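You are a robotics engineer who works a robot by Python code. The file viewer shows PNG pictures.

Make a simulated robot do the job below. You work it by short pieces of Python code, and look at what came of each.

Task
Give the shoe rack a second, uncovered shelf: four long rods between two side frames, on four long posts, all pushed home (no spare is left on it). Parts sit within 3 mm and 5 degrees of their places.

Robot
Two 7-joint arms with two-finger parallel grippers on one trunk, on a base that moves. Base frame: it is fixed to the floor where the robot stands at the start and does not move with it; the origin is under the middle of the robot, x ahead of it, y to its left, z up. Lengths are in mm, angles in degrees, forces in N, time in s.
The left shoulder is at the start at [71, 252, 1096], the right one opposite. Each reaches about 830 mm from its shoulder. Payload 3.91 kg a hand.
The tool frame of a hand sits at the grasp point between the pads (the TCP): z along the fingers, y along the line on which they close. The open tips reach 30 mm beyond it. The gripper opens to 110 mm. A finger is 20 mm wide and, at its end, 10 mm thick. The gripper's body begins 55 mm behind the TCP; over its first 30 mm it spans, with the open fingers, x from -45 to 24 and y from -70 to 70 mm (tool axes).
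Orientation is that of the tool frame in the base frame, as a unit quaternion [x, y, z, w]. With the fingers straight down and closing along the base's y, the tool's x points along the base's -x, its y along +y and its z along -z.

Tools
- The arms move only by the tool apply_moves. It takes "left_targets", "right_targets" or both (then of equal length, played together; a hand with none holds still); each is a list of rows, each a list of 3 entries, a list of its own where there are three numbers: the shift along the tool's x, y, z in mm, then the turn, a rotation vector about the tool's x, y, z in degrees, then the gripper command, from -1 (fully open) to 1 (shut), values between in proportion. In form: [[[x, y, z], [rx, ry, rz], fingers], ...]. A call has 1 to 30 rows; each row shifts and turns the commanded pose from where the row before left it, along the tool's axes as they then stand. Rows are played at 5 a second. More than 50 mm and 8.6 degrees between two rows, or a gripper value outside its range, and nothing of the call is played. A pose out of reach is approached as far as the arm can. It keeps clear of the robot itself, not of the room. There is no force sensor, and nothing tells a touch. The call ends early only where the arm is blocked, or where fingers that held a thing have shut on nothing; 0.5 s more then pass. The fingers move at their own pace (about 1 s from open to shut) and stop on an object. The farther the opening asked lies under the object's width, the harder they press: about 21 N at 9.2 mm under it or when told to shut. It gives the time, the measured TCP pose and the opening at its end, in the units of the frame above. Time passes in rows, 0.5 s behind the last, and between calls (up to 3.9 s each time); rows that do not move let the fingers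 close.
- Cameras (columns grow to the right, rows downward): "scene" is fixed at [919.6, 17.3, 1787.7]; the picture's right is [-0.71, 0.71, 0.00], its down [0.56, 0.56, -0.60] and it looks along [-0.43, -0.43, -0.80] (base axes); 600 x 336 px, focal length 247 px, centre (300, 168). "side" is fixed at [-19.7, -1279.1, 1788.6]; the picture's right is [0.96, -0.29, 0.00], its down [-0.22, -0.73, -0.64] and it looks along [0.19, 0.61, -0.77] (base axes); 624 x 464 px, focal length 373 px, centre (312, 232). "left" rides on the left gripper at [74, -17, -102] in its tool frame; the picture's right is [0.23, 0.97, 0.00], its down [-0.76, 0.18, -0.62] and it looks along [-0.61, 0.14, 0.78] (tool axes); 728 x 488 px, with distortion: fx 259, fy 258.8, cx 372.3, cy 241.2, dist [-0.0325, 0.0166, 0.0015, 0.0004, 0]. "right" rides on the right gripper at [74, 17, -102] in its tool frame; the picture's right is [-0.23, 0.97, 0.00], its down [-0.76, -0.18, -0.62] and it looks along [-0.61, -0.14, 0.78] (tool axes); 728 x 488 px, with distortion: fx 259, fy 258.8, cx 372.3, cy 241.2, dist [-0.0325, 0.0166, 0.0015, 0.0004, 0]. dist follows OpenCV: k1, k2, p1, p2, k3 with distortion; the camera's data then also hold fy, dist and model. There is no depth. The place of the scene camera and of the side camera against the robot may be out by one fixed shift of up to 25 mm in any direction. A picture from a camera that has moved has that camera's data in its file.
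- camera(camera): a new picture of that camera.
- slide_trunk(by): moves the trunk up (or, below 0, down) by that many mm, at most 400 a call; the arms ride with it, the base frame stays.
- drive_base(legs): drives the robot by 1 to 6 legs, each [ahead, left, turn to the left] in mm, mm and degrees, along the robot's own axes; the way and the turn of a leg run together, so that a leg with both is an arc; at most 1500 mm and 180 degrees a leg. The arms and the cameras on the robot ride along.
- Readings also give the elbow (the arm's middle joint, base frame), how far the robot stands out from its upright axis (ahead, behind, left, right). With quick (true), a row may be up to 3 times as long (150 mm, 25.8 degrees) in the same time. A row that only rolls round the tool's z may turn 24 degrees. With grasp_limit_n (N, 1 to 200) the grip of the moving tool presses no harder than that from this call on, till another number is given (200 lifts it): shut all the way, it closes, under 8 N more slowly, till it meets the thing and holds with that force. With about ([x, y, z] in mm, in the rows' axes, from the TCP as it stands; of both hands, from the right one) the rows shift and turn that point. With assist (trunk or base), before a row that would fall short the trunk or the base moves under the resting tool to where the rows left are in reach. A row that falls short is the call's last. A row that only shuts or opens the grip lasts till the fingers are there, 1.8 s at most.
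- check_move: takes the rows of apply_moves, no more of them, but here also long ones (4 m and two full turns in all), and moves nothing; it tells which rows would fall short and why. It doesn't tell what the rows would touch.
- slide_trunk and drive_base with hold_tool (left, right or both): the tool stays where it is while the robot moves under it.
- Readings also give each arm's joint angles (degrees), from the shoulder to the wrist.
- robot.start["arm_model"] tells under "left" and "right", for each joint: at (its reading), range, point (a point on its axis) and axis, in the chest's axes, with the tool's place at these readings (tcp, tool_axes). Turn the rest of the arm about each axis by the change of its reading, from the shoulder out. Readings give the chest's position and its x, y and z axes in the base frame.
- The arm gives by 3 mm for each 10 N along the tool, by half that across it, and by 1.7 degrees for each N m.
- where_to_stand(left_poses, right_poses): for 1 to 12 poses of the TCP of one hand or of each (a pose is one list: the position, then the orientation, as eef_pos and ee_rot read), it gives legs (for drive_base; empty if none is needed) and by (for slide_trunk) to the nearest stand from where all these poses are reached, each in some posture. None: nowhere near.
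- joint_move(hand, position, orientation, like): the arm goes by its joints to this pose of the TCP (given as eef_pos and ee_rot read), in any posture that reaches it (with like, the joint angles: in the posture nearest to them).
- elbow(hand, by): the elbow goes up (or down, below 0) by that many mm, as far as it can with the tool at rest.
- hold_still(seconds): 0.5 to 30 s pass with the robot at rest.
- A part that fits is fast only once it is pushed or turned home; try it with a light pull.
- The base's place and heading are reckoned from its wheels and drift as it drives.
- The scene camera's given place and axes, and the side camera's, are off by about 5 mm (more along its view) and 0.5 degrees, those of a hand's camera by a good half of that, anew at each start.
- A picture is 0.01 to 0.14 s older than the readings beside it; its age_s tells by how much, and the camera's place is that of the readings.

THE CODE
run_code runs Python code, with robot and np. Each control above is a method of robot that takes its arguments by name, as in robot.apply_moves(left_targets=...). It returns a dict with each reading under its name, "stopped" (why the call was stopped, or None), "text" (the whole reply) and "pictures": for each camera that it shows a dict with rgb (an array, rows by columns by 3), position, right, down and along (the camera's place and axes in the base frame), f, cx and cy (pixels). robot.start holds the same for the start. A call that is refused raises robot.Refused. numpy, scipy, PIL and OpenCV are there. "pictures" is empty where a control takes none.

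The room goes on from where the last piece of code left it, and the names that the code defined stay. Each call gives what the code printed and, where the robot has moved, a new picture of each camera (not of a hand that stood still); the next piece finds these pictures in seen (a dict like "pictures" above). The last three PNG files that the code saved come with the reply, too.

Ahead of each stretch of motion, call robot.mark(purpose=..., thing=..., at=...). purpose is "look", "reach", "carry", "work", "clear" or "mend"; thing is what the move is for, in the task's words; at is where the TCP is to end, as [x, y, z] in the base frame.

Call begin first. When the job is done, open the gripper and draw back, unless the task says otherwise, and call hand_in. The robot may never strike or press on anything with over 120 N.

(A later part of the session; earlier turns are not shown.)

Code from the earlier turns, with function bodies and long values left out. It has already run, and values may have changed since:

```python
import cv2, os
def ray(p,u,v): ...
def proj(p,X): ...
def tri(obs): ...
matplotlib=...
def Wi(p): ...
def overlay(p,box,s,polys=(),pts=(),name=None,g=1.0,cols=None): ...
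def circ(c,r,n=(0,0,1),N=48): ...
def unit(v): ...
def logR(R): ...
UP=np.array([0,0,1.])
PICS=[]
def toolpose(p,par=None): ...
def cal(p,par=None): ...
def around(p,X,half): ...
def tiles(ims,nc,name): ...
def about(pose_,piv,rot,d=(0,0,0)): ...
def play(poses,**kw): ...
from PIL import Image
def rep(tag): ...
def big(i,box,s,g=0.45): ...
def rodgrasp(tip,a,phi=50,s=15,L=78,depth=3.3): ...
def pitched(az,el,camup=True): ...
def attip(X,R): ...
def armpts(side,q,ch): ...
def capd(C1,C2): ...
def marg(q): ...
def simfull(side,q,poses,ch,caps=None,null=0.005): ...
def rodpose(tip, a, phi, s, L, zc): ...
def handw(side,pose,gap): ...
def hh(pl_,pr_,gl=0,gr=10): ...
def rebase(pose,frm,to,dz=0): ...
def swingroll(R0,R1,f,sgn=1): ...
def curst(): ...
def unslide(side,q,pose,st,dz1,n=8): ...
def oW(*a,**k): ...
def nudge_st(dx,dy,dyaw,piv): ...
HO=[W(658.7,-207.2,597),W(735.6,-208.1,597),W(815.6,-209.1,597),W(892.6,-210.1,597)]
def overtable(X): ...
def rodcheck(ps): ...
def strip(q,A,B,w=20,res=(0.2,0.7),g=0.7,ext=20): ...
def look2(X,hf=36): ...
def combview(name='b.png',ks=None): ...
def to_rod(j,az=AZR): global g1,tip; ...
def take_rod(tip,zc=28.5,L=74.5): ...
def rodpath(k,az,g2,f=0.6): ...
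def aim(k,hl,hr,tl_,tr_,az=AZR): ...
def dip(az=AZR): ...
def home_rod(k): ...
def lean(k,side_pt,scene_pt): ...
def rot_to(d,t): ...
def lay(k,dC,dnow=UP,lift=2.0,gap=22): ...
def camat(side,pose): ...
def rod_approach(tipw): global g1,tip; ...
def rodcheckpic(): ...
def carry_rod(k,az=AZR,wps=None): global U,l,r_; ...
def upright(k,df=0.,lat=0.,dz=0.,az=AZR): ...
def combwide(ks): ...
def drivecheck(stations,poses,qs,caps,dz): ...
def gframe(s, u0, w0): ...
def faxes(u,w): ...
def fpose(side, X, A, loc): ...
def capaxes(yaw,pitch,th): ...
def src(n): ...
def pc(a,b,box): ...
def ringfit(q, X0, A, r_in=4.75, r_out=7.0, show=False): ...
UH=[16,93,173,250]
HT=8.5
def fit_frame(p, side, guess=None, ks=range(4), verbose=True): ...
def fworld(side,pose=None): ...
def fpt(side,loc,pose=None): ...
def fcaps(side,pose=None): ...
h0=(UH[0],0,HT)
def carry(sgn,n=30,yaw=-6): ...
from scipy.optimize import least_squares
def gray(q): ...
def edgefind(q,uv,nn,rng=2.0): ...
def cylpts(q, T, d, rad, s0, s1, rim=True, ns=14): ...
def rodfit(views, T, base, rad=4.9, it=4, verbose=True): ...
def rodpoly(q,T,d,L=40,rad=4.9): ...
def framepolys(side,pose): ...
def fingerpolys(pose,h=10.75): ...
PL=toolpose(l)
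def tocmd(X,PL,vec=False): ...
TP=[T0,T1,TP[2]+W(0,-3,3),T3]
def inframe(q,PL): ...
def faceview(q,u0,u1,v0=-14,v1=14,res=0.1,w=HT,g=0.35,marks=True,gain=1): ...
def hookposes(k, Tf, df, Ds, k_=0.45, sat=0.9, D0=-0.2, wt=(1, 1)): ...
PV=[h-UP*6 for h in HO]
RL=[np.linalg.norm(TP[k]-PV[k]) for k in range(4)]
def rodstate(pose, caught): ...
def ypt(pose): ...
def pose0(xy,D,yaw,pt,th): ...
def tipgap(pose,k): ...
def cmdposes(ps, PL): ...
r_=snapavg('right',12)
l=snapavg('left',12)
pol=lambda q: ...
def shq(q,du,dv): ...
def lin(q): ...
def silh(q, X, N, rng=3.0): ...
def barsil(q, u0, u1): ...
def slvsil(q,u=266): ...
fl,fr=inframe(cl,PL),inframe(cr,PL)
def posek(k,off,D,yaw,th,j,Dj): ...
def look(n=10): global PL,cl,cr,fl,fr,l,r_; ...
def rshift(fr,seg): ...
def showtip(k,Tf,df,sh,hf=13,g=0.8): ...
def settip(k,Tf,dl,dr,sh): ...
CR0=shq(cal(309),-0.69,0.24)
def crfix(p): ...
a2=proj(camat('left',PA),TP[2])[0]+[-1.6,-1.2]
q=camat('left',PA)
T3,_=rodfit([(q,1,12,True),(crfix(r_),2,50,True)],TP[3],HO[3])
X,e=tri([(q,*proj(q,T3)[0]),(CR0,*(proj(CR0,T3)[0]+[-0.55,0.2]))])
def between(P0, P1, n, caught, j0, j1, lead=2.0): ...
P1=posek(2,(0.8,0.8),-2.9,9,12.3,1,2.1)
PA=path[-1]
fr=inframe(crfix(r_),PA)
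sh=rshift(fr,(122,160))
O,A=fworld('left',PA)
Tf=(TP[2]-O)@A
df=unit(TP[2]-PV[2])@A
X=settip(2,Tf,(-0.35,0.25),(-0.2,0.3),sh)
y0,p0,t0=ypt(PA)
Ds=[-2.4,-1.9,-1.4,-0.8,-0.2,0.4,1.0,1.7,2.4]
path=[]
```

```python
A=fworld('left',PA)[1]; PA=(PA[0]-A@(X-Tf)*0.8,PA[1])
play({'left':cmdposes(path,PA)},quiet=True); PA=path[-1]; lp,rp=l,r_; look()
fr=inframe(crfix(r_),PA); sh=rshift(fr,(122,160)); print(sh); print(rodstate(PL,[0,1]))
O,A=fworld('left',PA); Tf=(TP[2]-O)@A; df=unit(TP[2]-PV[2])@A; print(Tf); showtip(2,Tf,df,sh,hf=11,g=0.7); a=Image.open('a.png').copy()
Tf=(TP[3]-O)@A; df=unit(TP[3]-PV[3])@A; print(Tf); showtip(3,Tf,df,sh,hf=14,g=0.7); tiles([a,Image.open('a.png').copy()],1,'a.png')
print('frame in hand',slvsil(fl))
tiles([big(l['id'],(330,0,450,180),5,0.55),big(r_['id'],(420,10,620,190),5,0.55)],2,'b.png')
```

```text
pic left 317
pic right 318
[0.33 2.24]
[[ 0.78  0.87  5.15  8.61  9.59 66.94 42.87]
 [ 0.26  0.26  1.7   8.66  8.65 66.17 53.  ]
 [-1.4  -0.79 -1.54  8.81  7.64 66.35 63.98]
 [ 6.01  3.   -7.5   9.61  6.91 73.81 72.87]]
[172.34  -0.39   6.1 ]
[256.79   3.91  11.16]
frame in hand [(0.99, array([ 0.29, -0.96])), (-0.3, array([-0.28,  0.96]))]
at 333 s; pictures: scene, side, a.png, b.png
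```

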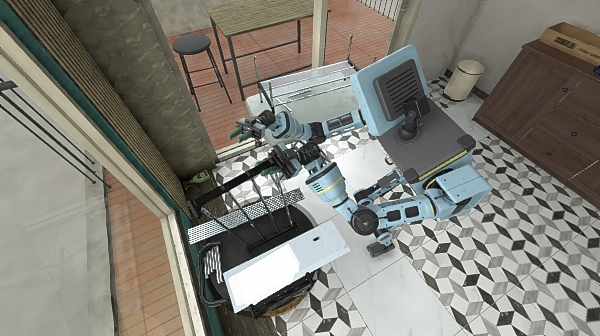

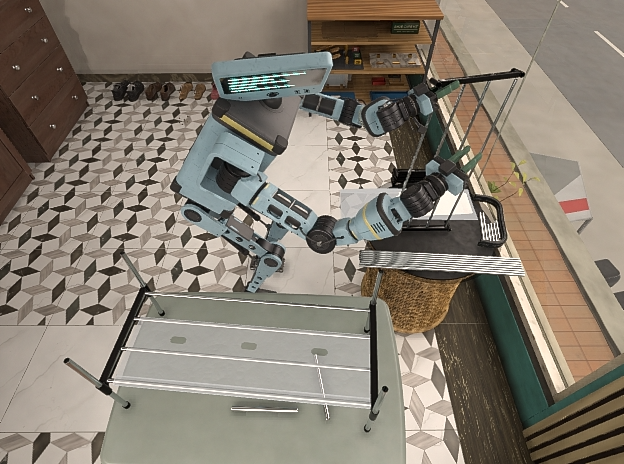

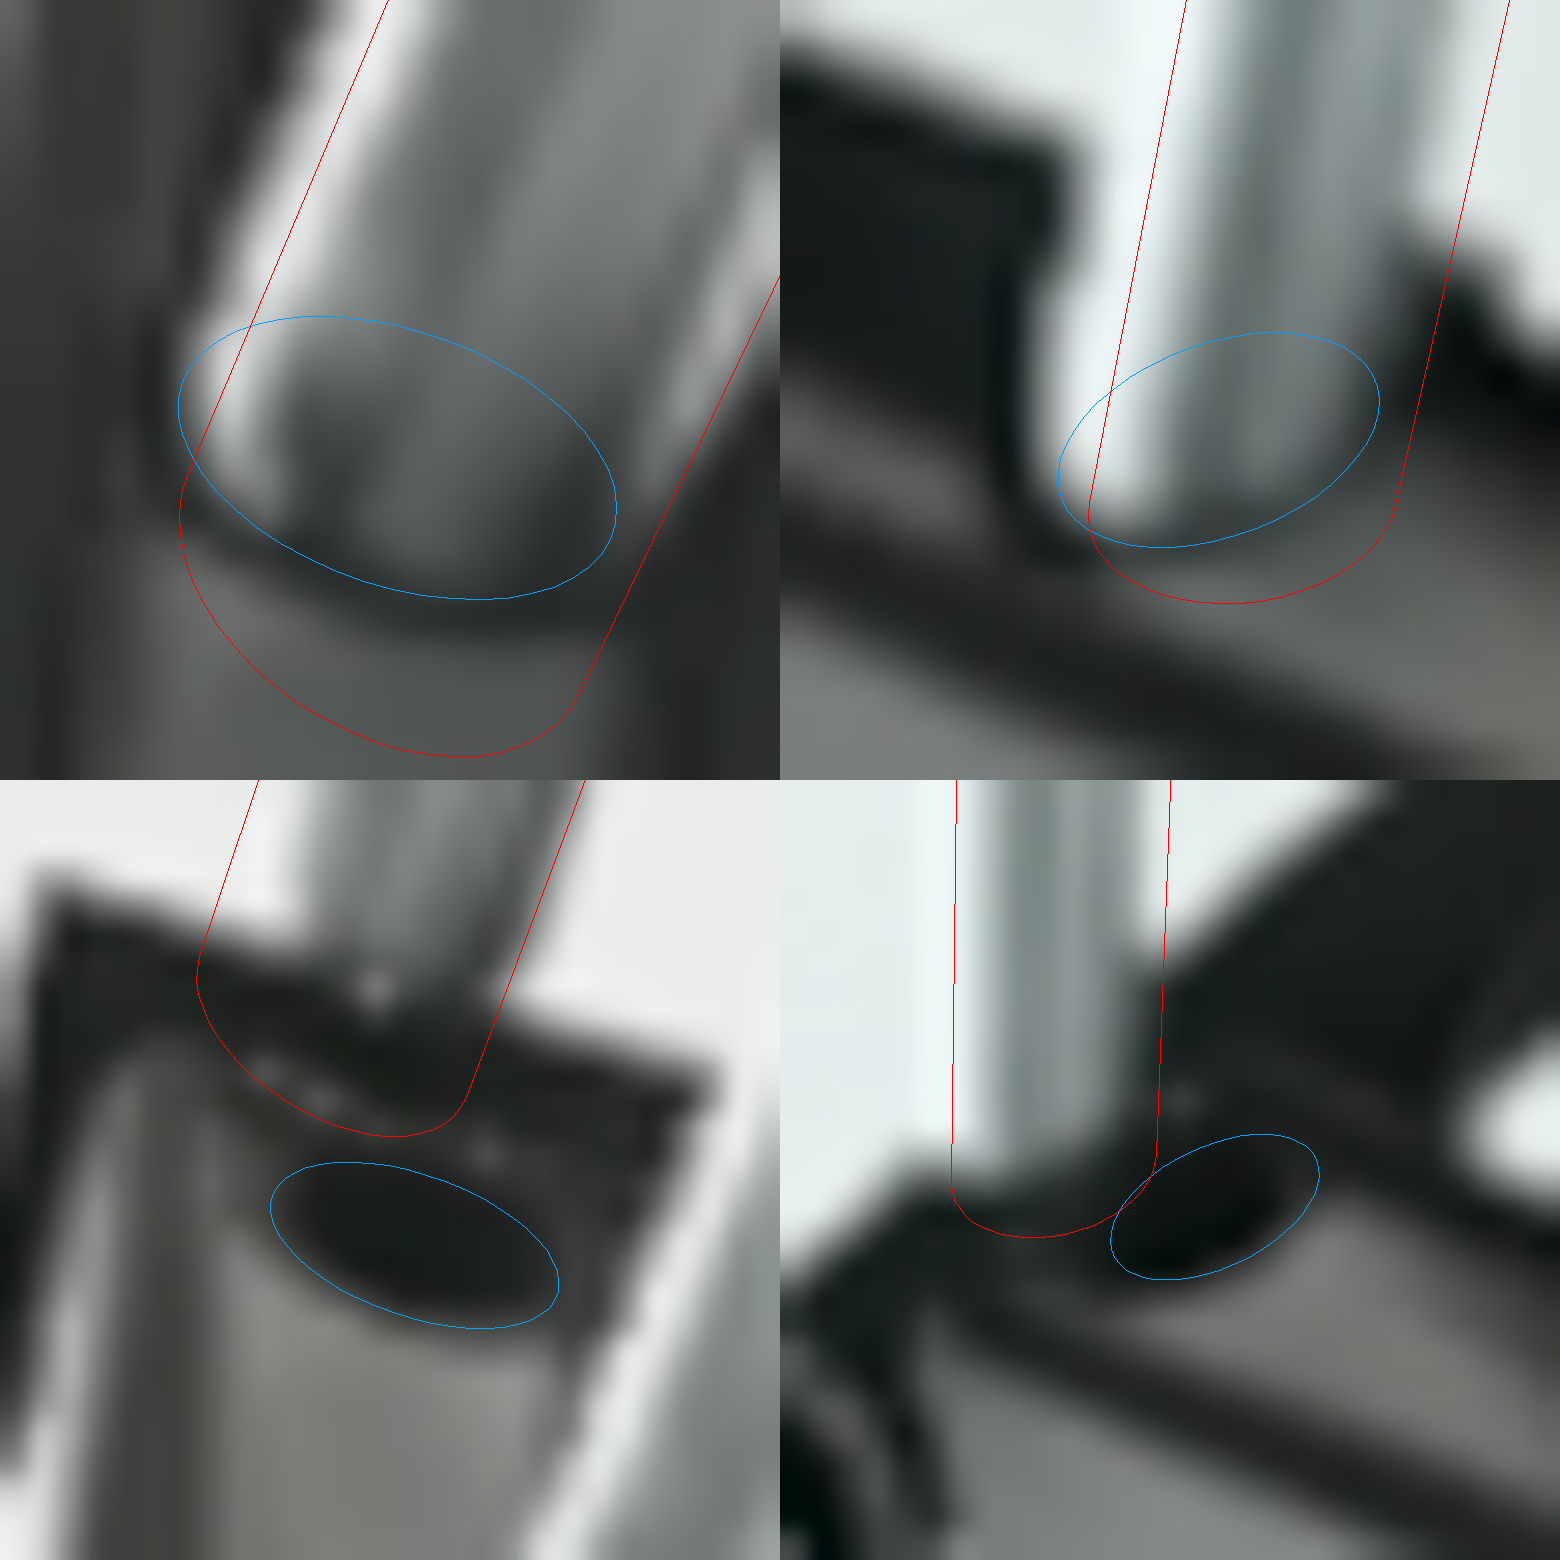

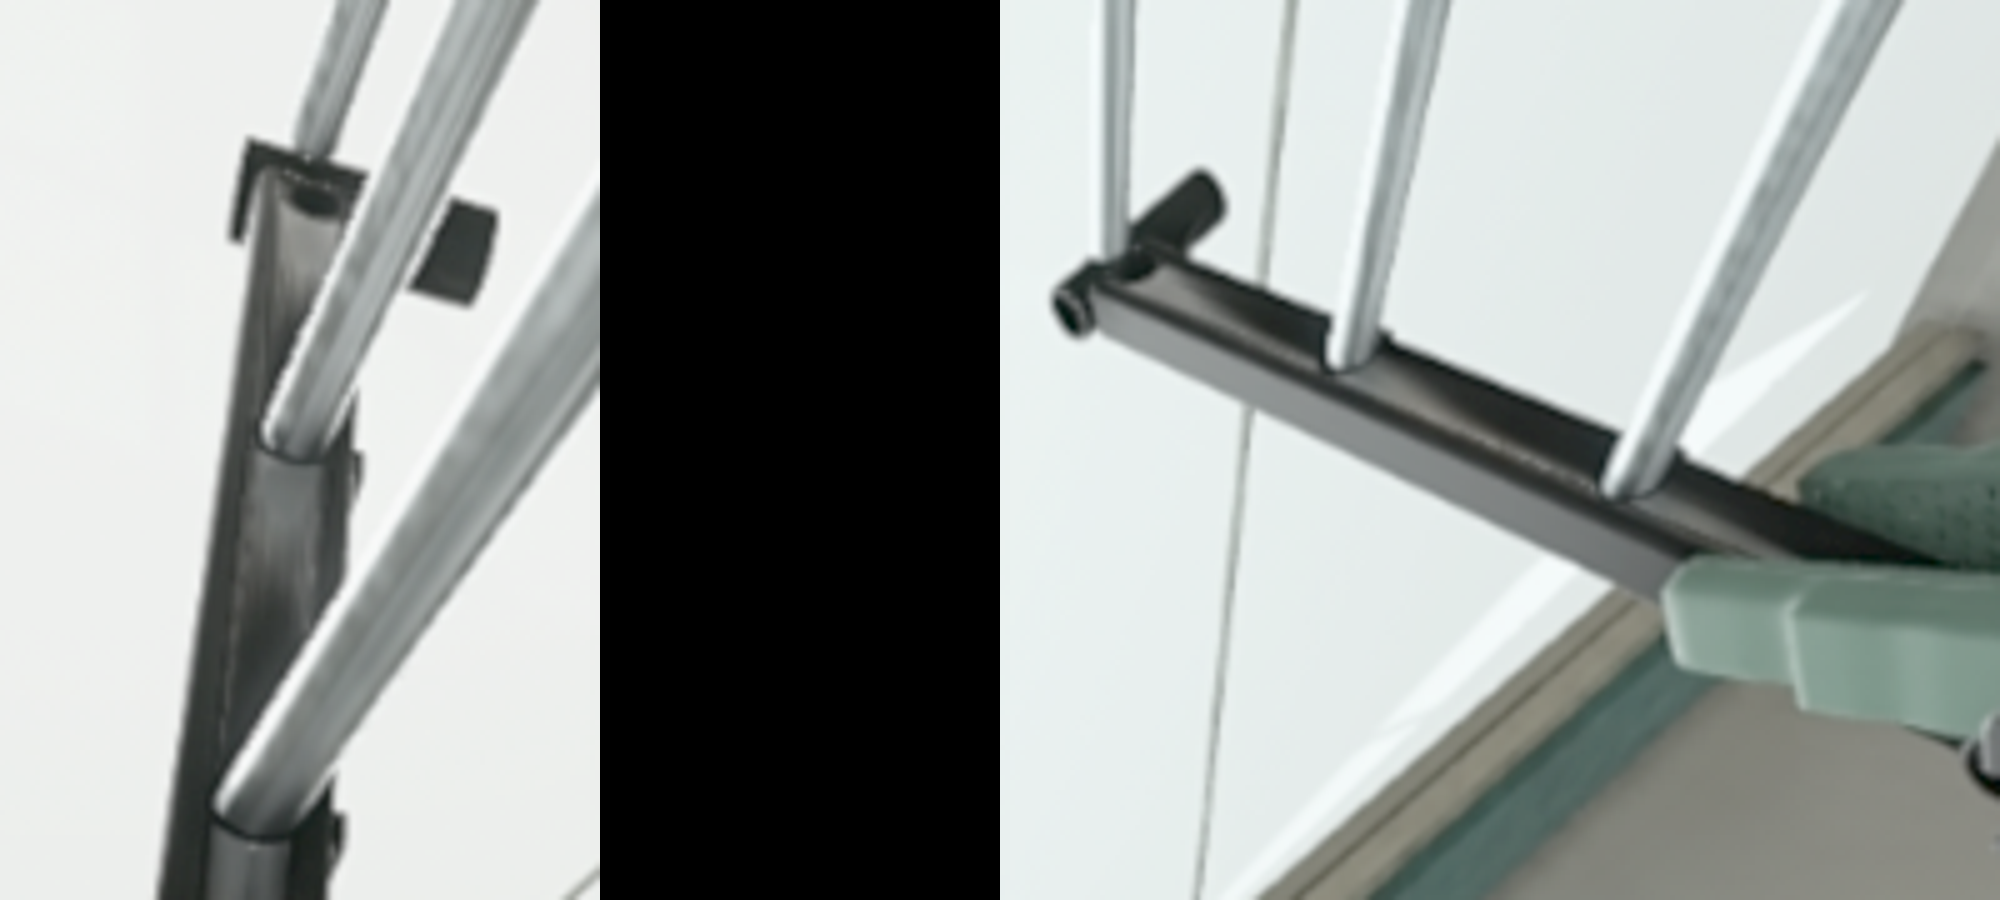

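```python
def ecc(a,b,box,init=(0,0),mask=None):
    A=gray(a).mean(2); B=gray(b).mean(2); x0,y0,x1,y1=box; M=np.array([[1,0,x0+init[0]],[0,1,y0+init[1]]],np.float32)
    c,M=cv2.findTransformECC(A[y0:y1,x0:x1].copy(),B,M,cv2.MOTION_TRANSLATION,(3,200,1e-7),None,1); return round(c,3),M[:,2]-[x0,y0]
def prof(q,T,d,s0,s1,w=9):
    n=unit(np.cross(T-q['position'],d)); t=np.arange(-w,w,0.05); S=np.linspace(s0,s1,20); X=T-S[:,None,None]*d+t[None,:,None]*n; uv=proj(q,X.reshape(-1,3)).astype(np.float32)
    return t,cv2.remap(gray(q).mean(2),uv[:,0].reshape(20,-1),uv[:,1].reshape(20,-1),cv2.INTER_CUBIC).mean(0),n
a,b=PICS[316],PICS[318]
print('sleeve mouth',ecc(a,b,(430,68,446,82),(-2,-2)),'long end',ecc(a,b,(455,43,470,57),(-2,-2)),'finger',ecc(a,b,(550,118,585,150),(-2,0)),'body',ecc(a,b,(605,150,650,215),(-2,0)))
for k in (1,2,3):
    d=unit(TP[k]-PV[k]); t,pa,n=prof(crfix(a),TP[k],d,25,70,25 if k==1 else 9); _,pb,_=prof(crfix(b),TP[k],d,25,70,25 if k==1 else 9)
    c=np.correlate(np.diff(pb),np.diff(pa),'same'); print('rod',k,'moved',(c.argmax()-len(c)//2)*0.05,'along',n@fworld('left',PA)[1])
import matplotlib; matplotlib.use('Agg'); import matplotlib.pyplot as plt
```

```text
sleeve mouth (0.997, array([-2.44, -1.89])) long end (0.999, array([-2.3, -2. ])) finger (0.985, array([-2.44, -0.08])) body (0.986, array([-2.75,  0.52]))
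rod 1 moved 1.4500000000000002 along [0.89 0.42 0.18]
rod 2 moved 0.8500000000000001 along [0.76 0.62 0.19]
rod 3 moved 0.35000000000000003 along [0.63 0.75 0.19]
Traceback (most recent call last):
  File "code199", line 12, in <module>
    import matplotlib; matplotlib.use('Agg'); import matplotlib.pyplot as plt
    ^^^^^^^^^^^^^^^^^
ModuleNotFoundError: No module named 'matplotlib'
at 333 s; pictures: none, as the robot has not moved
```

```python
def rodshift(qa,Ta,da,qb,Tb,db,s0,s1,w=9):
    t,pa,n=prof(qa,Ta,da,s0,s1,w); _,pb,n=prof(qb,Tb,db,s0,s1,w); c=np.correlate(np.diff(pb),np.diff(pa),'same'); return (c.argmax()-len(c)//2)*0.05,n
Pb=P1; A=fworld('left',Pb)[1]; Pb=(Pb[0]-A@np.array([0.13,0.2,-0.32]),Pb[1]); Ob,Ab=fworld('left',Pb)   # pose at pictures 315/316
feat=np.array([[266,14,0],[266,-33,0],[58,18,5],[-12,58,12]],float); ob=np.array([[-2.44,-1.89],[-2.3,-2.0],[-2.44,-0.08],[-2.75,0.52]])
la,lb=PICS[315],PICS[317]; bg=[((100,185,145,225),1100),((610,255,700,400),1500),((440,225,560,275),1500)]; obl=[ecc(la,lb,bx,(0,3))[1] for bx,_ in bg]; print(obl)
qa=camat('left',Pb); Xb=[(lambda o,d:o+d*D)(*ray(qa,(bx[0]+bx[2])/2,(bx[1]+bx[3])/2)) for bx,D in bg]
def mk(x): return about(Pb,fpt('left',[173,0,HT],Pb),Ab@x[3:],Ab@x[:3])
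xp=np.r_[(fpt('left',[173,0,HT],PA)-fpt('left',[173,0,HT],Pb))@Ab,logR(PA[1]@Pb[1].T)@Ab]; print('planned',xp)
def res(x):
    P_=mk(x); return np.r_[(proj(CR0,fpt('left',feat,P_))-proj(CR0,fpt('left',feat,Pb))-ob).ravel()/0.1,(proj(camat('left',P_),np.array(Xb))-proj(qa,np.array(Xb))-obl).ravel()/0.2,(x-xp)/[0.5,0.5,5,0.3,2,0.3]]
s=least_squares(res,xp); print('actual ',s.x,res(s.x)); PN=mk(s.x); print(rodstate(PN,[0,1])); On,An=fworld('left',PN)
frb,frn=inframe(crfix(a),Pb),inframe(crfix(b),PN); shb,shn=rshift(frb,(122,160)),rshift(frn,(122,160)); print(shb,shn); frb,frn=shq(frb,*shb),shq(frn,*shb)
flb=inframe(cal(la),toolpose(la)); d=unit(TP[2]-PV[2]); Tb=(TP[2]-Ob)@Ab; Tn=(TP[2]-On)@An
e1,n1=rodshift(flb,Tb,d@Ab,fl,Tn,d@An,5,14); e2,n2=rodshift(frb,Tb,d@Ab,frn,Tn,d@An,15,50); print(e1,n1,e2,n2)
dX=np.linalg.solve([n1,n2,d@An],[e1,e2,0]); print('tip2 now',Tn+dX,'dragged',dX)
H=fpt('left',[UH[1],0,HT],PN); df=unit(H-PV[1])@An; fr=inframe(crfix(b),PN); showtip(1,np.array([UH[1],0,HT]),df,shn,hf=13,g=0.7); im=Image.open('a.png').copy()
showtip(2,np.array([UH[2],0,HT]),d@An,shn,hf=11,g=0.7); tiles([im,Image.open('a.png').copy()],1,'a.png')
```

```text
[array([1.66, 4.4 ]), array([3.48, 4.63]), array([-15.83,   1.1 ])]
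planned [ 1.02  1.01  5.    0.   -1.55 -0.34]
actual  [ 0.9   2.18  3.24 -0.19 -0.86  0.06] [  1.23  -2.29   1.41  -4.31   1.4   -0.85  -2.     3.07 -13.33  -4.65 -23.02  -5.    73.32  13.05  -0.25   2.34  -0.35  -0.64   0.34   1.31]
[[ 1.14  1.27  7.52  8.66  9.6  66.53 41.83]
 [ 0.61  0.6   3.96  8.71  8.66 65.75 51.92]
 [-0.48 -1.55  0.66  8.9   7.56 66.35 63.98]
 [ 6.92  2.14 -5.43  9.7   6.84 73.81 72.87]]
[0.38 0.17] [0.39 0.47]
1.1500000000000001 [0.19 0.97 0.16] 0.9 [0.76 0.62 0.2 ]
tip2 now [172.75  -0.44   8.03] dragged [0.23 1.11 0.18]
at 333 s; pictures: a.png
```

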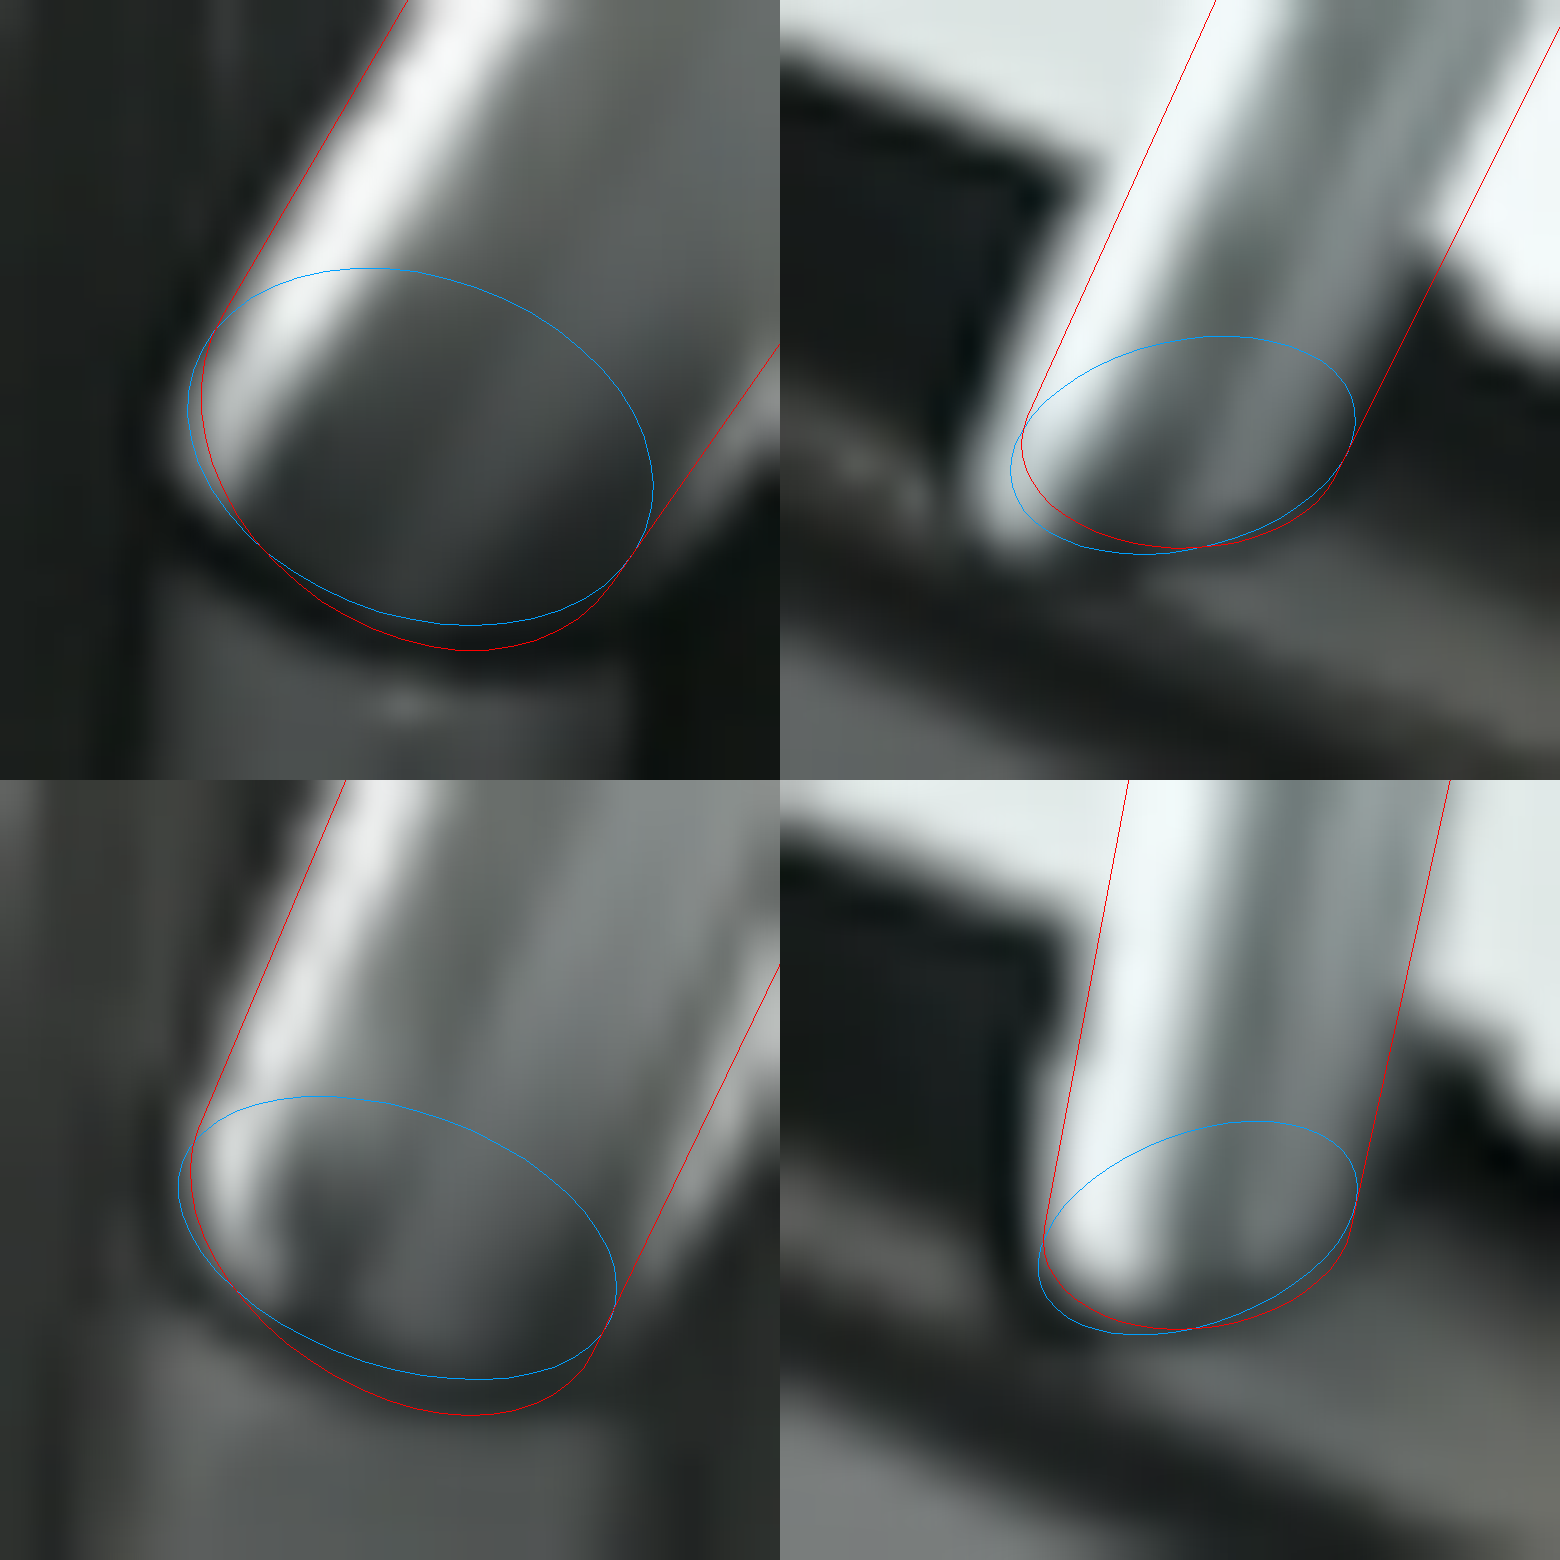

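```python
bg=[((105,185,150,228),1100),((640,330,720,400),1500),((612,260,665,310),1300)]; e_=[ecc(la,lb,bx,(0,3)) for bx,_ in bg]; obl=[x[1] for x in e_]; print(e_)
Xb=[(lambda o,d:o+d*D)(*ray(qa,(bx[0]+bx[2])/2,(bx[1]+bx[3])/2)) for bx,D in bg]
print('right camera still?',ecc(a,b,(20,215,200,330)),ecc(a,b,(560,230,700,300)),ecc(a,b,(440,170,490,215)))
s=least_squares(res,xp); print('actual ',s.x,res(s.x)); PN=mk(s.x); print(rodstate(PN,[0,1])); On,An=fworld('left',PN)
frb,frn=inframe(crfix(a),Pb),inframe(crfix(b),PN); shb,shn=rshift(frb,(122,160)),rshift(frn,(122,160)); print(shb,shn); frb,frn=shq(frb,*shb),shq(frn,*shb)
Tn=(TP[2]-On)@An
e1,n1=rodshift(flb,Tb,d@Ab,fl,Tn,d@An,5,14); e2,n2=rodshift(frb,Tb,d@Ab,frn,Tn,d@An,15,50)
dX=np.linalg.solve([n1,n2,d@An],[e1,e2,0]); print('tip2 now',Tn+dX,'dragged',dX)
# rod 1 in its hole, from picture to picture (left camera rides with the frame)
H=np.array([UH[1],0,HT])
for i in (313,315): print(i,rodshift(inframe(cal(i),toolpose(PICS[i])),H,df,fl,H,df,3,9))
```

```text
[(0.998, array([1.63, 4.4 ])), (0.971, array([4.35, 5.17])), (0.991, array([1.88, 3.93]))]
right camera still? (1.0, array([-0.25,  0.04])) (1.0, array([0.01, 0.02])) (1.0, array([-0.07,  0.05]))
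actual  [ 1.23  2.    2.66  0.19 -0.92  0.17] [ 0.16 -0.13 -0.18  0.17  0.69 -0.14 -0.32 -0.05 -0.52  0.13 -0.14 -0.12  0.53  0.03  0.41  1.98 -0.47  0.62  0.31  1.7 ]
[[ 1.04  1.1   6.83  8.62  9.14 66.65 42.47]
 [ 0.51  0.48  3.32  8.67  8.22 65.9  52.38]
 [-0.8  -1.37  0.06  8.85  7.16 66.35 63.98]
 [ 6.62  2.2  -5.9   9.64  6.44 73.81 72.87]]
[0.38 0.17] [0.44 0.18]
tip2 now [172.68  -0.56   8.61] dragged [0.48 0.81 0.18]
313 (np.float64(-0.30000000000000004), array([0.32, 0.93, 0.19]))
315 (np.float64(-0.2), array([0.32, 0.93, 0.19]))
at 333 s; pictures: none, as the robot has not moved
```

```python
path=[posek(2,o_,D,y0,t0,1,np.interp(D,[-2.4,2.4],[2.2,4.8])) for o_,D in [((-1,-0.6),1.0),((-1,-0.3),-0.6),((-1.0,-0.2),-0.6),((-1.6,-0.3),-0.6),((-2.2,-0.5),-0.5),((-2.3,-0.7),0.0),((-2.3,-0.7),0.8),((-2.3,-0.7),1.6),((-2.3,-0.7),2.3)]]
play({'left':cmdposes(path,PA)},quiet=True); PA=path[-1]; lp,rp=l,r_; look()
fr=inframe(crfix(r_),PA); sh=rshift(fr,(122,160)); print(sh); print(rodstate(PL,[0,1])); print(rodstate(PA,[0,1]))
O,A=fworld('left',PA); df=unit(TP[2]-PV[2])@A; showtip(2,np.array([UH[2],0,HT]),df,sh,hf=11,g=0.7); im=Image.open('a.png').copy()
Tf=(TP[3]-O)@A; df=unit(TP[3]-PV[3])@A; print(Tf); showtip(3,Tf,df,sh,hf=14,g=0.7); tiles([im,Image.open('a.png').copy()],1,'a.png')
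print('frame in hand',slvsil(fl))
```

```text
pic left 319
pic right 320
[0.76 1.55]
[[ 0.81  0.87  5.11  8.97  9.67 68.31 43.96]
 [ 0.22  0.21  1.37  9.02  8.72 67.48 54.15]
 [-2.91  0.15 -2.1   9.03  7.81 66.35 63.98]
 [ 4.47  3.96 -8.39  9.83  7.08 73.81 72.87]]
[[ 1.09  1.26  7.58  8.22  9.44 68.   42.18]
 [ 0.69  0.71  4.75  8.28  8.47 67.26 52.67]
 [-1.96 -0.4   2.3   8.34  7.42 66.35 63.98]
 [ 5.47  3.85 -3.01  9.14  6.7  73.81 72.87]]
[255.47   3.85  11.51]
frame in hand [(0.95, array([ 0.29, -0.96])), (-0.29, array([-0.28,  0.96]))]
at 335 s; pictures: scene, side, a.png
```

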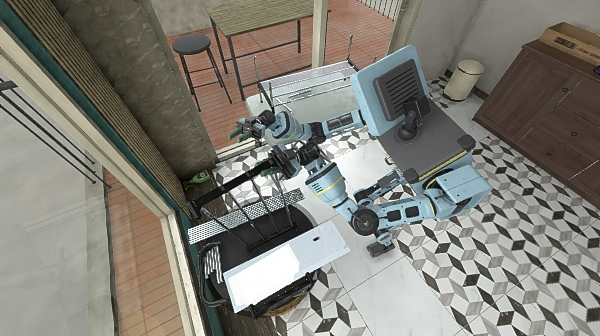

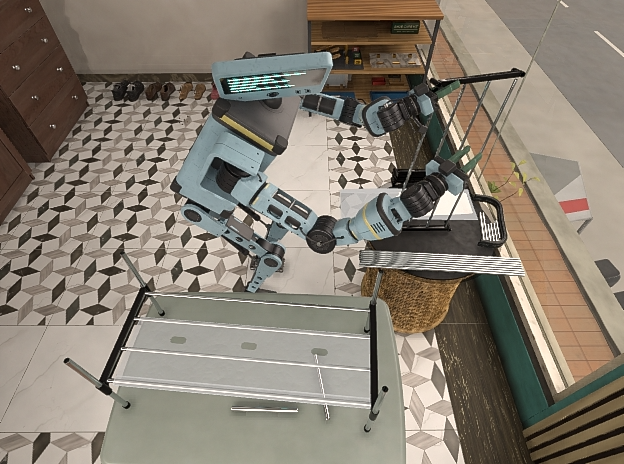

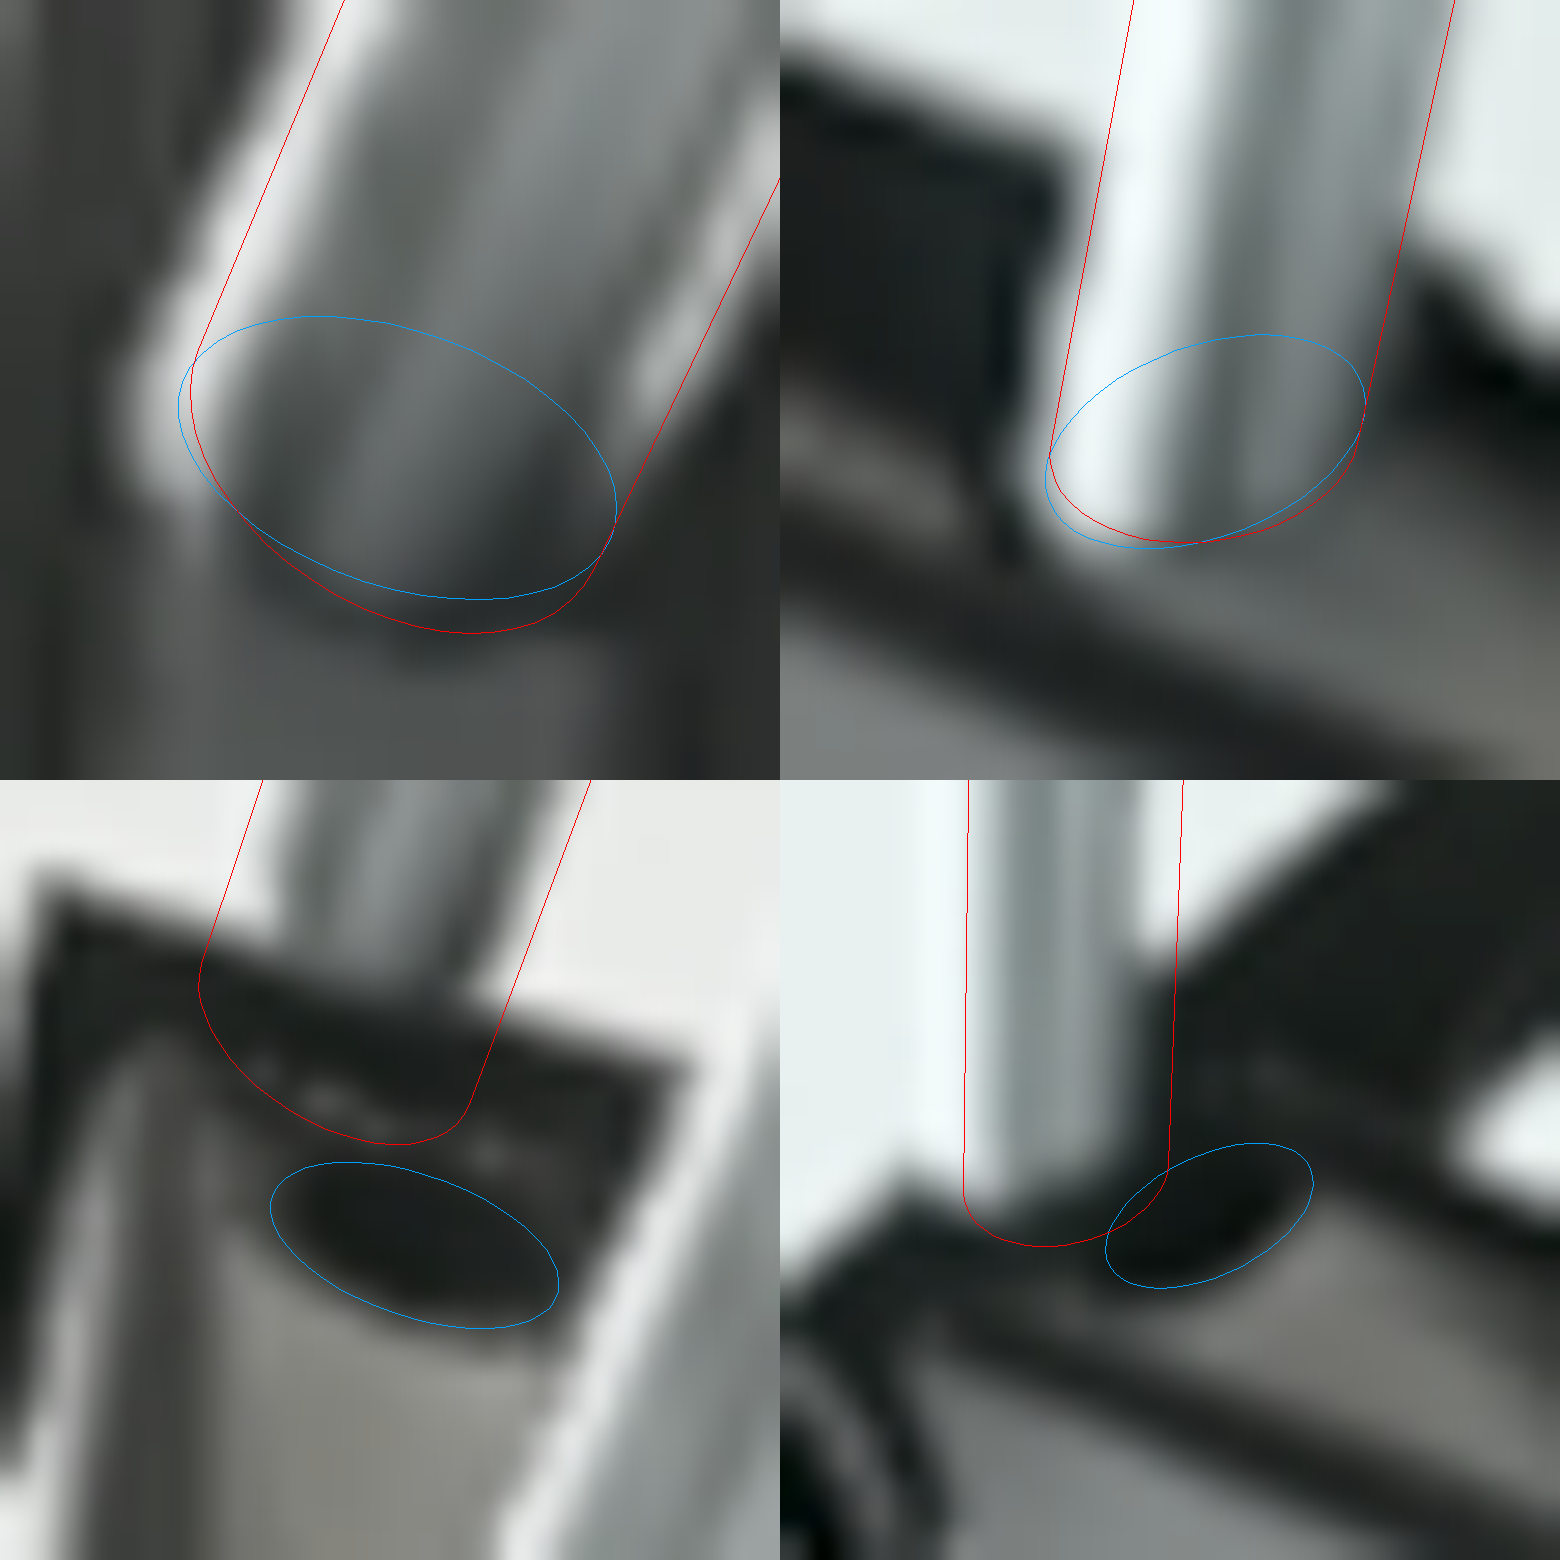

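```python
RB=[(430,72,442,82),(455,43,470,57),(550,118,585,150),(605,150,650,215)]
def truepose(PA,lb,b,verbose=True):
    xp=np.r_[(fpt('left',[173,0,HT],PA)-fpt('left',[173,0,HT],Pb))@Ab,logR(PA[1]@Pb[1].T)@Ab]
    pr=proj(CR0,fpt('left',feat,PA))-proj(CR0,fpt('left',feat,Pb)); plf=proj(camat('left',PA),np.array(Xb))-proj(qa,np.array(Xb))
    c0=ecc(PICS[316],b,(440,170,490,215))[1]*0+np.mean([ecc(PICS[316],b,bx)[1] for bx in [(20,215,200,330),(440,170,490,215)]],0)
    E=[ecc(PICS[316],b,bx,i) for bx,i in zip(RB,pr)]; El=[ecc(PICS[315],lb,bx,i) for (bx,_),i in zip(bg,plf)]; ob=np.array([e[1] for e in E]); obl=np.array([e[1] for e in El])
    def res(x):
        P_=mk(x); return np.r_[(proj(CR0,fpt('left',feat,P_))-proj(CR0,fpt('left',feat,Pb))-ob).ravel()/0.1,(proj(camat('left',P_),np.array(Xb))-proj(qa,np.array(Xb))-obl).ravel()/0.15,(x-xp)/[0.6,0.8,5,0.3,2,0.4]]
    s=least_squares(res,xp,loss='soft_l1')
    if verbose: print('corr',[e[0] for e in E+El],'cam',c0,'\nplanned',xp,'\nactual ',s.x,'res',res(s.x)[:14])
    return mk(s.x)
def tip2(PN,lb,b):
    On,An=fworld('left',PN); frn=shq(inframe(crfix(b),PN),*shb); Tn=(TP[2]-On)@An; d=unit(TP[2]-PV[2])
    e1,n1=rodshift(flb,Tb,d@Ab,inframe(cal(lb),toolpose(lb)),Tn,d@An,5,14); e2,n2=rodshift(frb,Tb,d@Ab,frn,Tn,d@An,15,50)
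    dX=np.linalg.solve([n1,n2,d@An],[e1,e2,0]); print('tip2 now',Tn+dX,'dragged',dX,(e1,e2)); return Tn+dX,d@An
PN=truepose(PA,l,r_); print(rodstate(PN,[0,1])); Tf,df=tip2(PN,l,r_)
ims=[]
for i,T_ in ((315,Tb),(317,np.array([172.68,-0.56,8.61])),(319,Tf)):
    q=inframe(cal(i),toolpose(PICS[i])); box=around(q,np.array([173,0,HT+1.]),11); ims.append(overlay(q,box,25,[circ(np.array([173,0,HT]),5,UP),rodpoly(q,T_,df)],g=0.45,cols=[(0,160,255),(255,0,0)]))
for i in (304,317,319):
    q=inframe(cal(i),toolpose(PICS[i])); q['rgb']=(gray(q)*3).clip(0,255).astype(np.uint8); ims.append(overlay(q,box,25,[],g=0.8))
tiles(ims,3,'a.png')
```

```text
corr [0.997, 0.998, 0.967, 0.989, 0.998, 0.986, 0.992] cam [-0.11 -0.  ] 
planned [ 2.34  1.01  4.93  0.   -1.38 -0.3 ] 
actual  [ 3.04  1.    2.69  0.06 -0.69  0.05] res [-0.12  0.05 -0.28  1.1  -1.   -0.73  1.86  0.27 -0.66  1.7  -0.11 -0.65  0.24  0.39]
[[ 1.15  1.18  7.27  9.01  9.24 68.45 43.3 ]
 [ 0.55  0.51  3.48  9.06  8.3  67.62 53.42]
 [-2.61 -0.38  0.08  9.07  7.32 66.35 63.98]
 [ 4.78  3.35 -6.24  9.87  6.59 73.81 72.87]]
tip2 now [171.15   0.47   8.65] dragged [0.76 0.85 0.23] (np.float64(1.0), np.float64(1.1500000000000001))
at 335 s; pictures: a.png
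```

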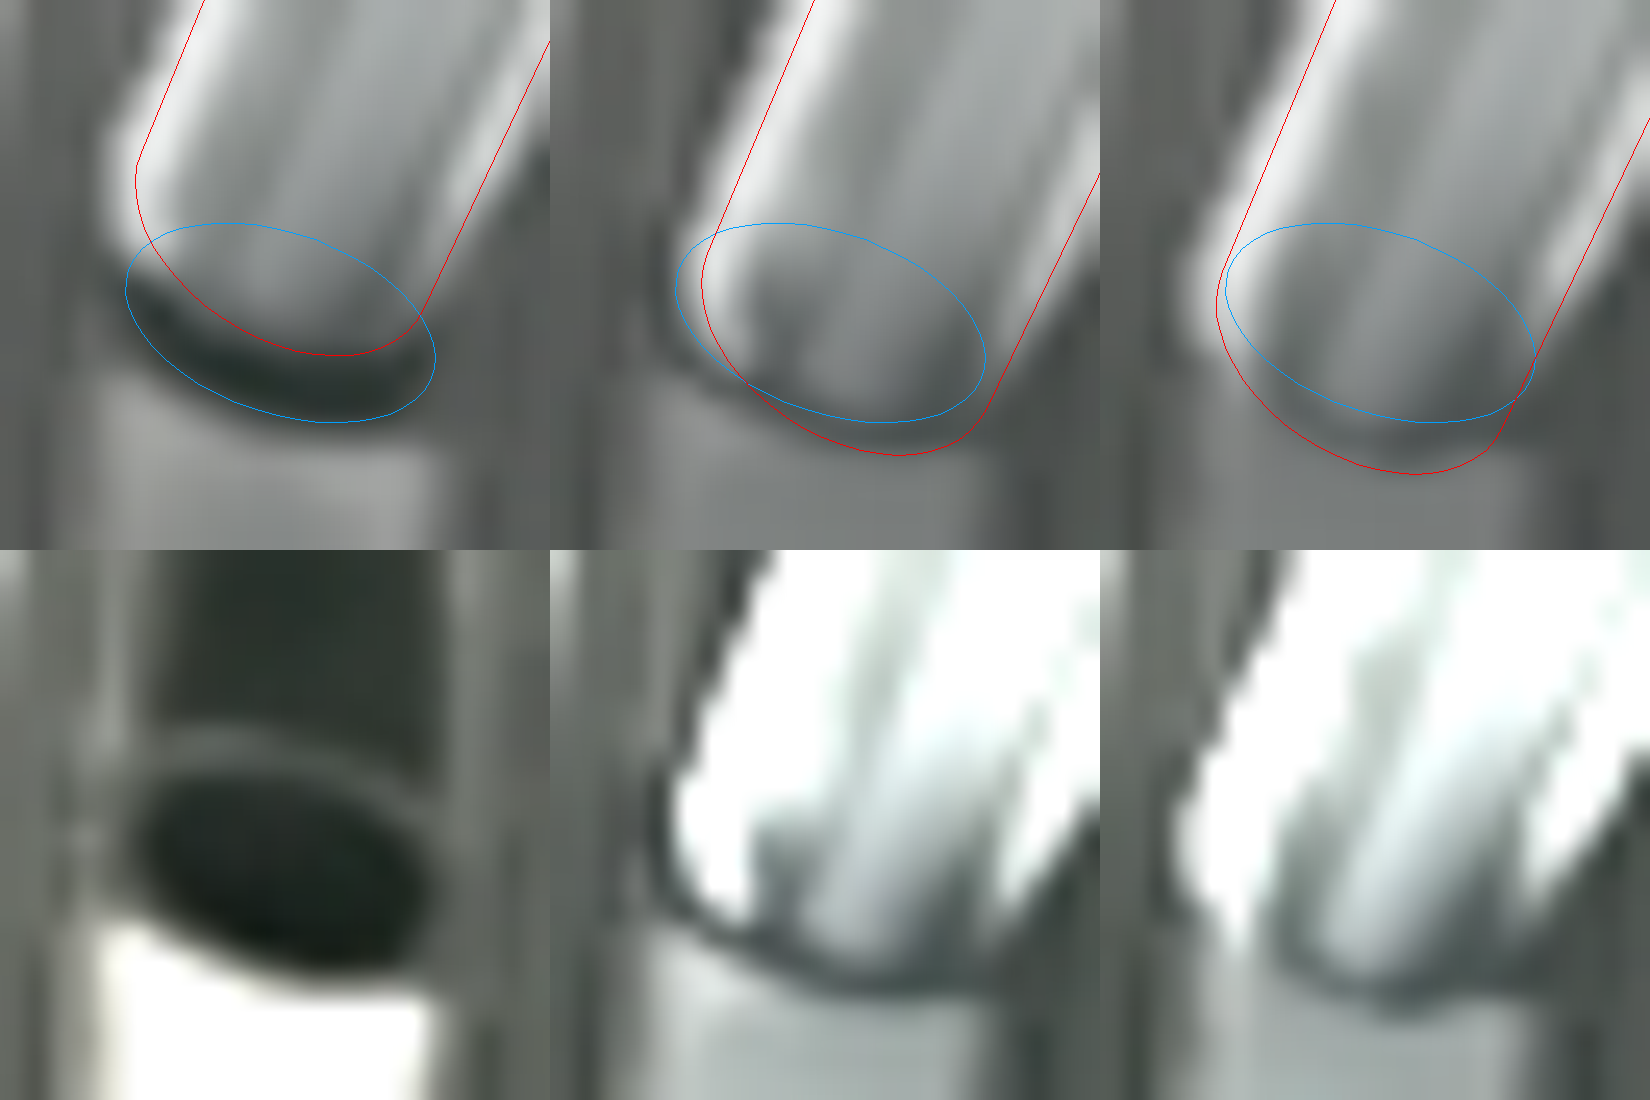

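```python
dj=lambda D:np.interp(D,[-2.4,2.4,3.4],[2.2,4.8,5.6])
path=[posek(2,o_,D,y0,t0,1,dj(D)) for o_,D in [((-2.3,-0.7),0.5),((-2.2,-0.6),-0.9),((-0.8,0),-0.9),((0.4,0.4),-0.9)]]
play({'left':cmdposes(path,PA)},quiet=True); PA=path[-1]; look()
PN=truepose(PA,l,r_); print(rodstate(PN,[0,1])); Tf,df=tip2(PN,l,r_); print(rodstate(PL,[0,1])[:,2])
fr=inframe(crfix(r_),PN); sh=rshift(fr,(122,160)); print(sh); showtip(2,Tf,df,sh,hf=11,g=0.6)
```

```text
pic left 321
pic right 322
corr [0.998, 0.998, 0.991, 0.989, 0.998, 0.993, 0.992] cam [-0.18  0.03] 
planned [ 0.18  0.34  1.68  0.   -0.7  -0.15] 
actual  [ 0.34 -0.37  2.1   0.02 -0.55  0.13] res [-0.11 -1.16  0.27  0.73  0.86 -0.67 -0.87  0.64  0.38 -0.54  0.05  0.17 -0.16  0.02]
[[ 1.22  1.25  7.77  8.92  9.12 65.56 44.49]
 [ 0.59  0.54  3.75  8.96  8.19 64.73 54.53]
 [ 0.1   1.   -0.48  9.22  7.34 66.35 63.98]
 [ 7.47  4.62 -7.01 10.02  6.61 73.81 72.87]]
tip2 now [171.45   0.47   8.65] dragged [-1.65 -0.53 -0.34] (np.float64(-0.8500000000000001), np.float64(-1.6500000000000001))
[ 6.41  2.34 -2.01 -8.66]
[0.38 0.25]
at 336 s; pictures: scene, side, a.png
```

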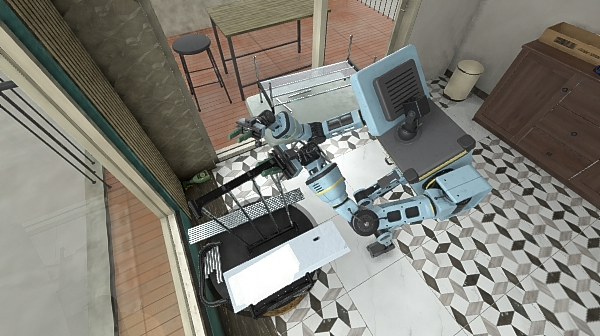

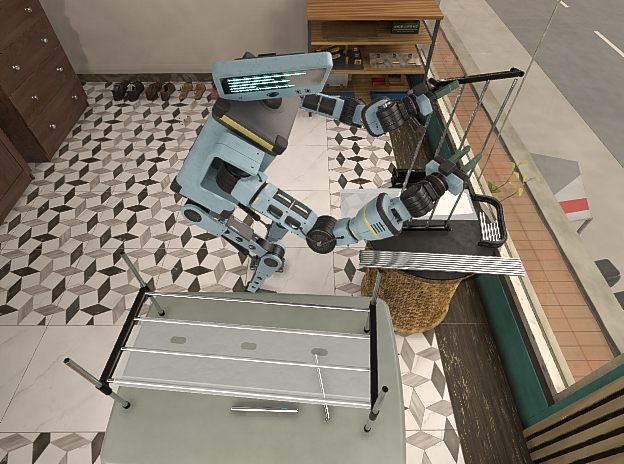

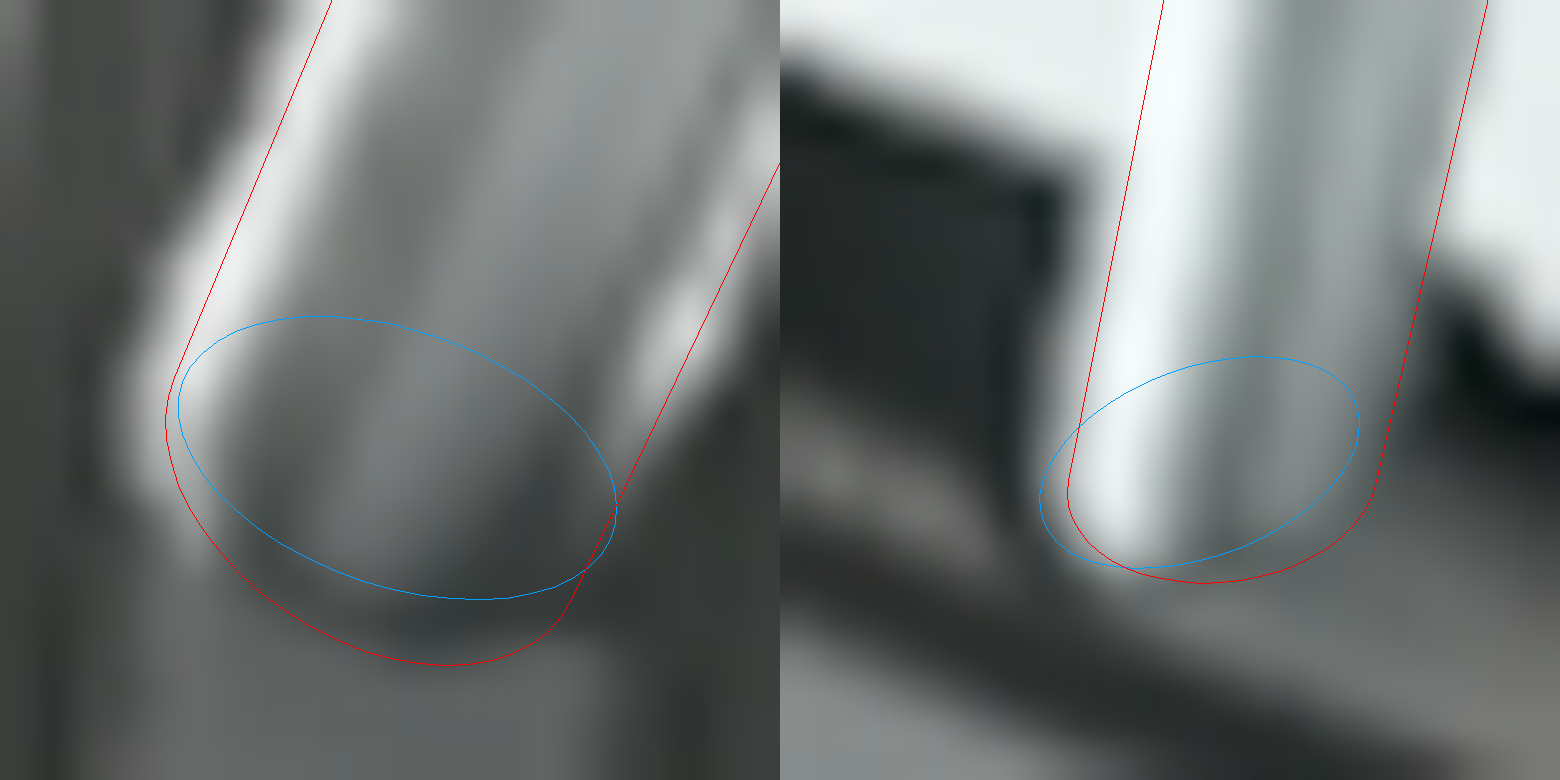

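```python
y0,p0,t0=ypt(PN); PA=PN
path=[posek(2,(0.3,0.6),-1.6,y0,t0,1,2.9)]*2
play({'left':cmdposes(path,PA)},quiet=True); PA=path[-1]; look()
PN=truepose(PA,l,r_); print(rodstate(PN,[0,1])); Tf,df=tip2(PN,l,r_); print(rodstate(PL,[0,1])[:,2])
fr=inframe(crfix(r_),PN); sh=rshift(fr,(122,160)); print(sh); showtip(2,Tf,df,sh,hf=11,g=0.6)
```

```text
pic left 323
pic right 324
corr [0.998, 0.999, 0.995, 0.989, 0.998, 0.989, 0.991] cam [-0.06  0.02] 
planned [ 0.41  0.23  0.98  0.02 -0.32  0.18] 
actual  [ 0.19  0.4   1.77  0.03 -0.68  0.06] res [-0.17 -0.78 -0.1   0.25  0.76  0.1  -0.46  0.02 -0.14 -0.49  0.03 -0.05  0.25  0.05]
[[ 1.08  1.13  7.    8.75  9.2  65.41 43.62]
 [ 0.49  0.46  3.17  8.8   8.27 64.6  53.72]
 [ 0.26  0.22 -0.81  9.08  7.35 66.35 63.98]
 [ 7.64  3.94 -7.15  9.88  6.62 73.81 72.87]]
tip2 now [171.64   0.35   9.07] dragged [-1.62  0.13 -0.24] (np.float64(-0.2), np.float64(-1.2000000000000002))
[ 5.49  1.52 -2.58 -9.14]
[0.39 0.21]
at 337 s; pictures: scene, side, a.png
```

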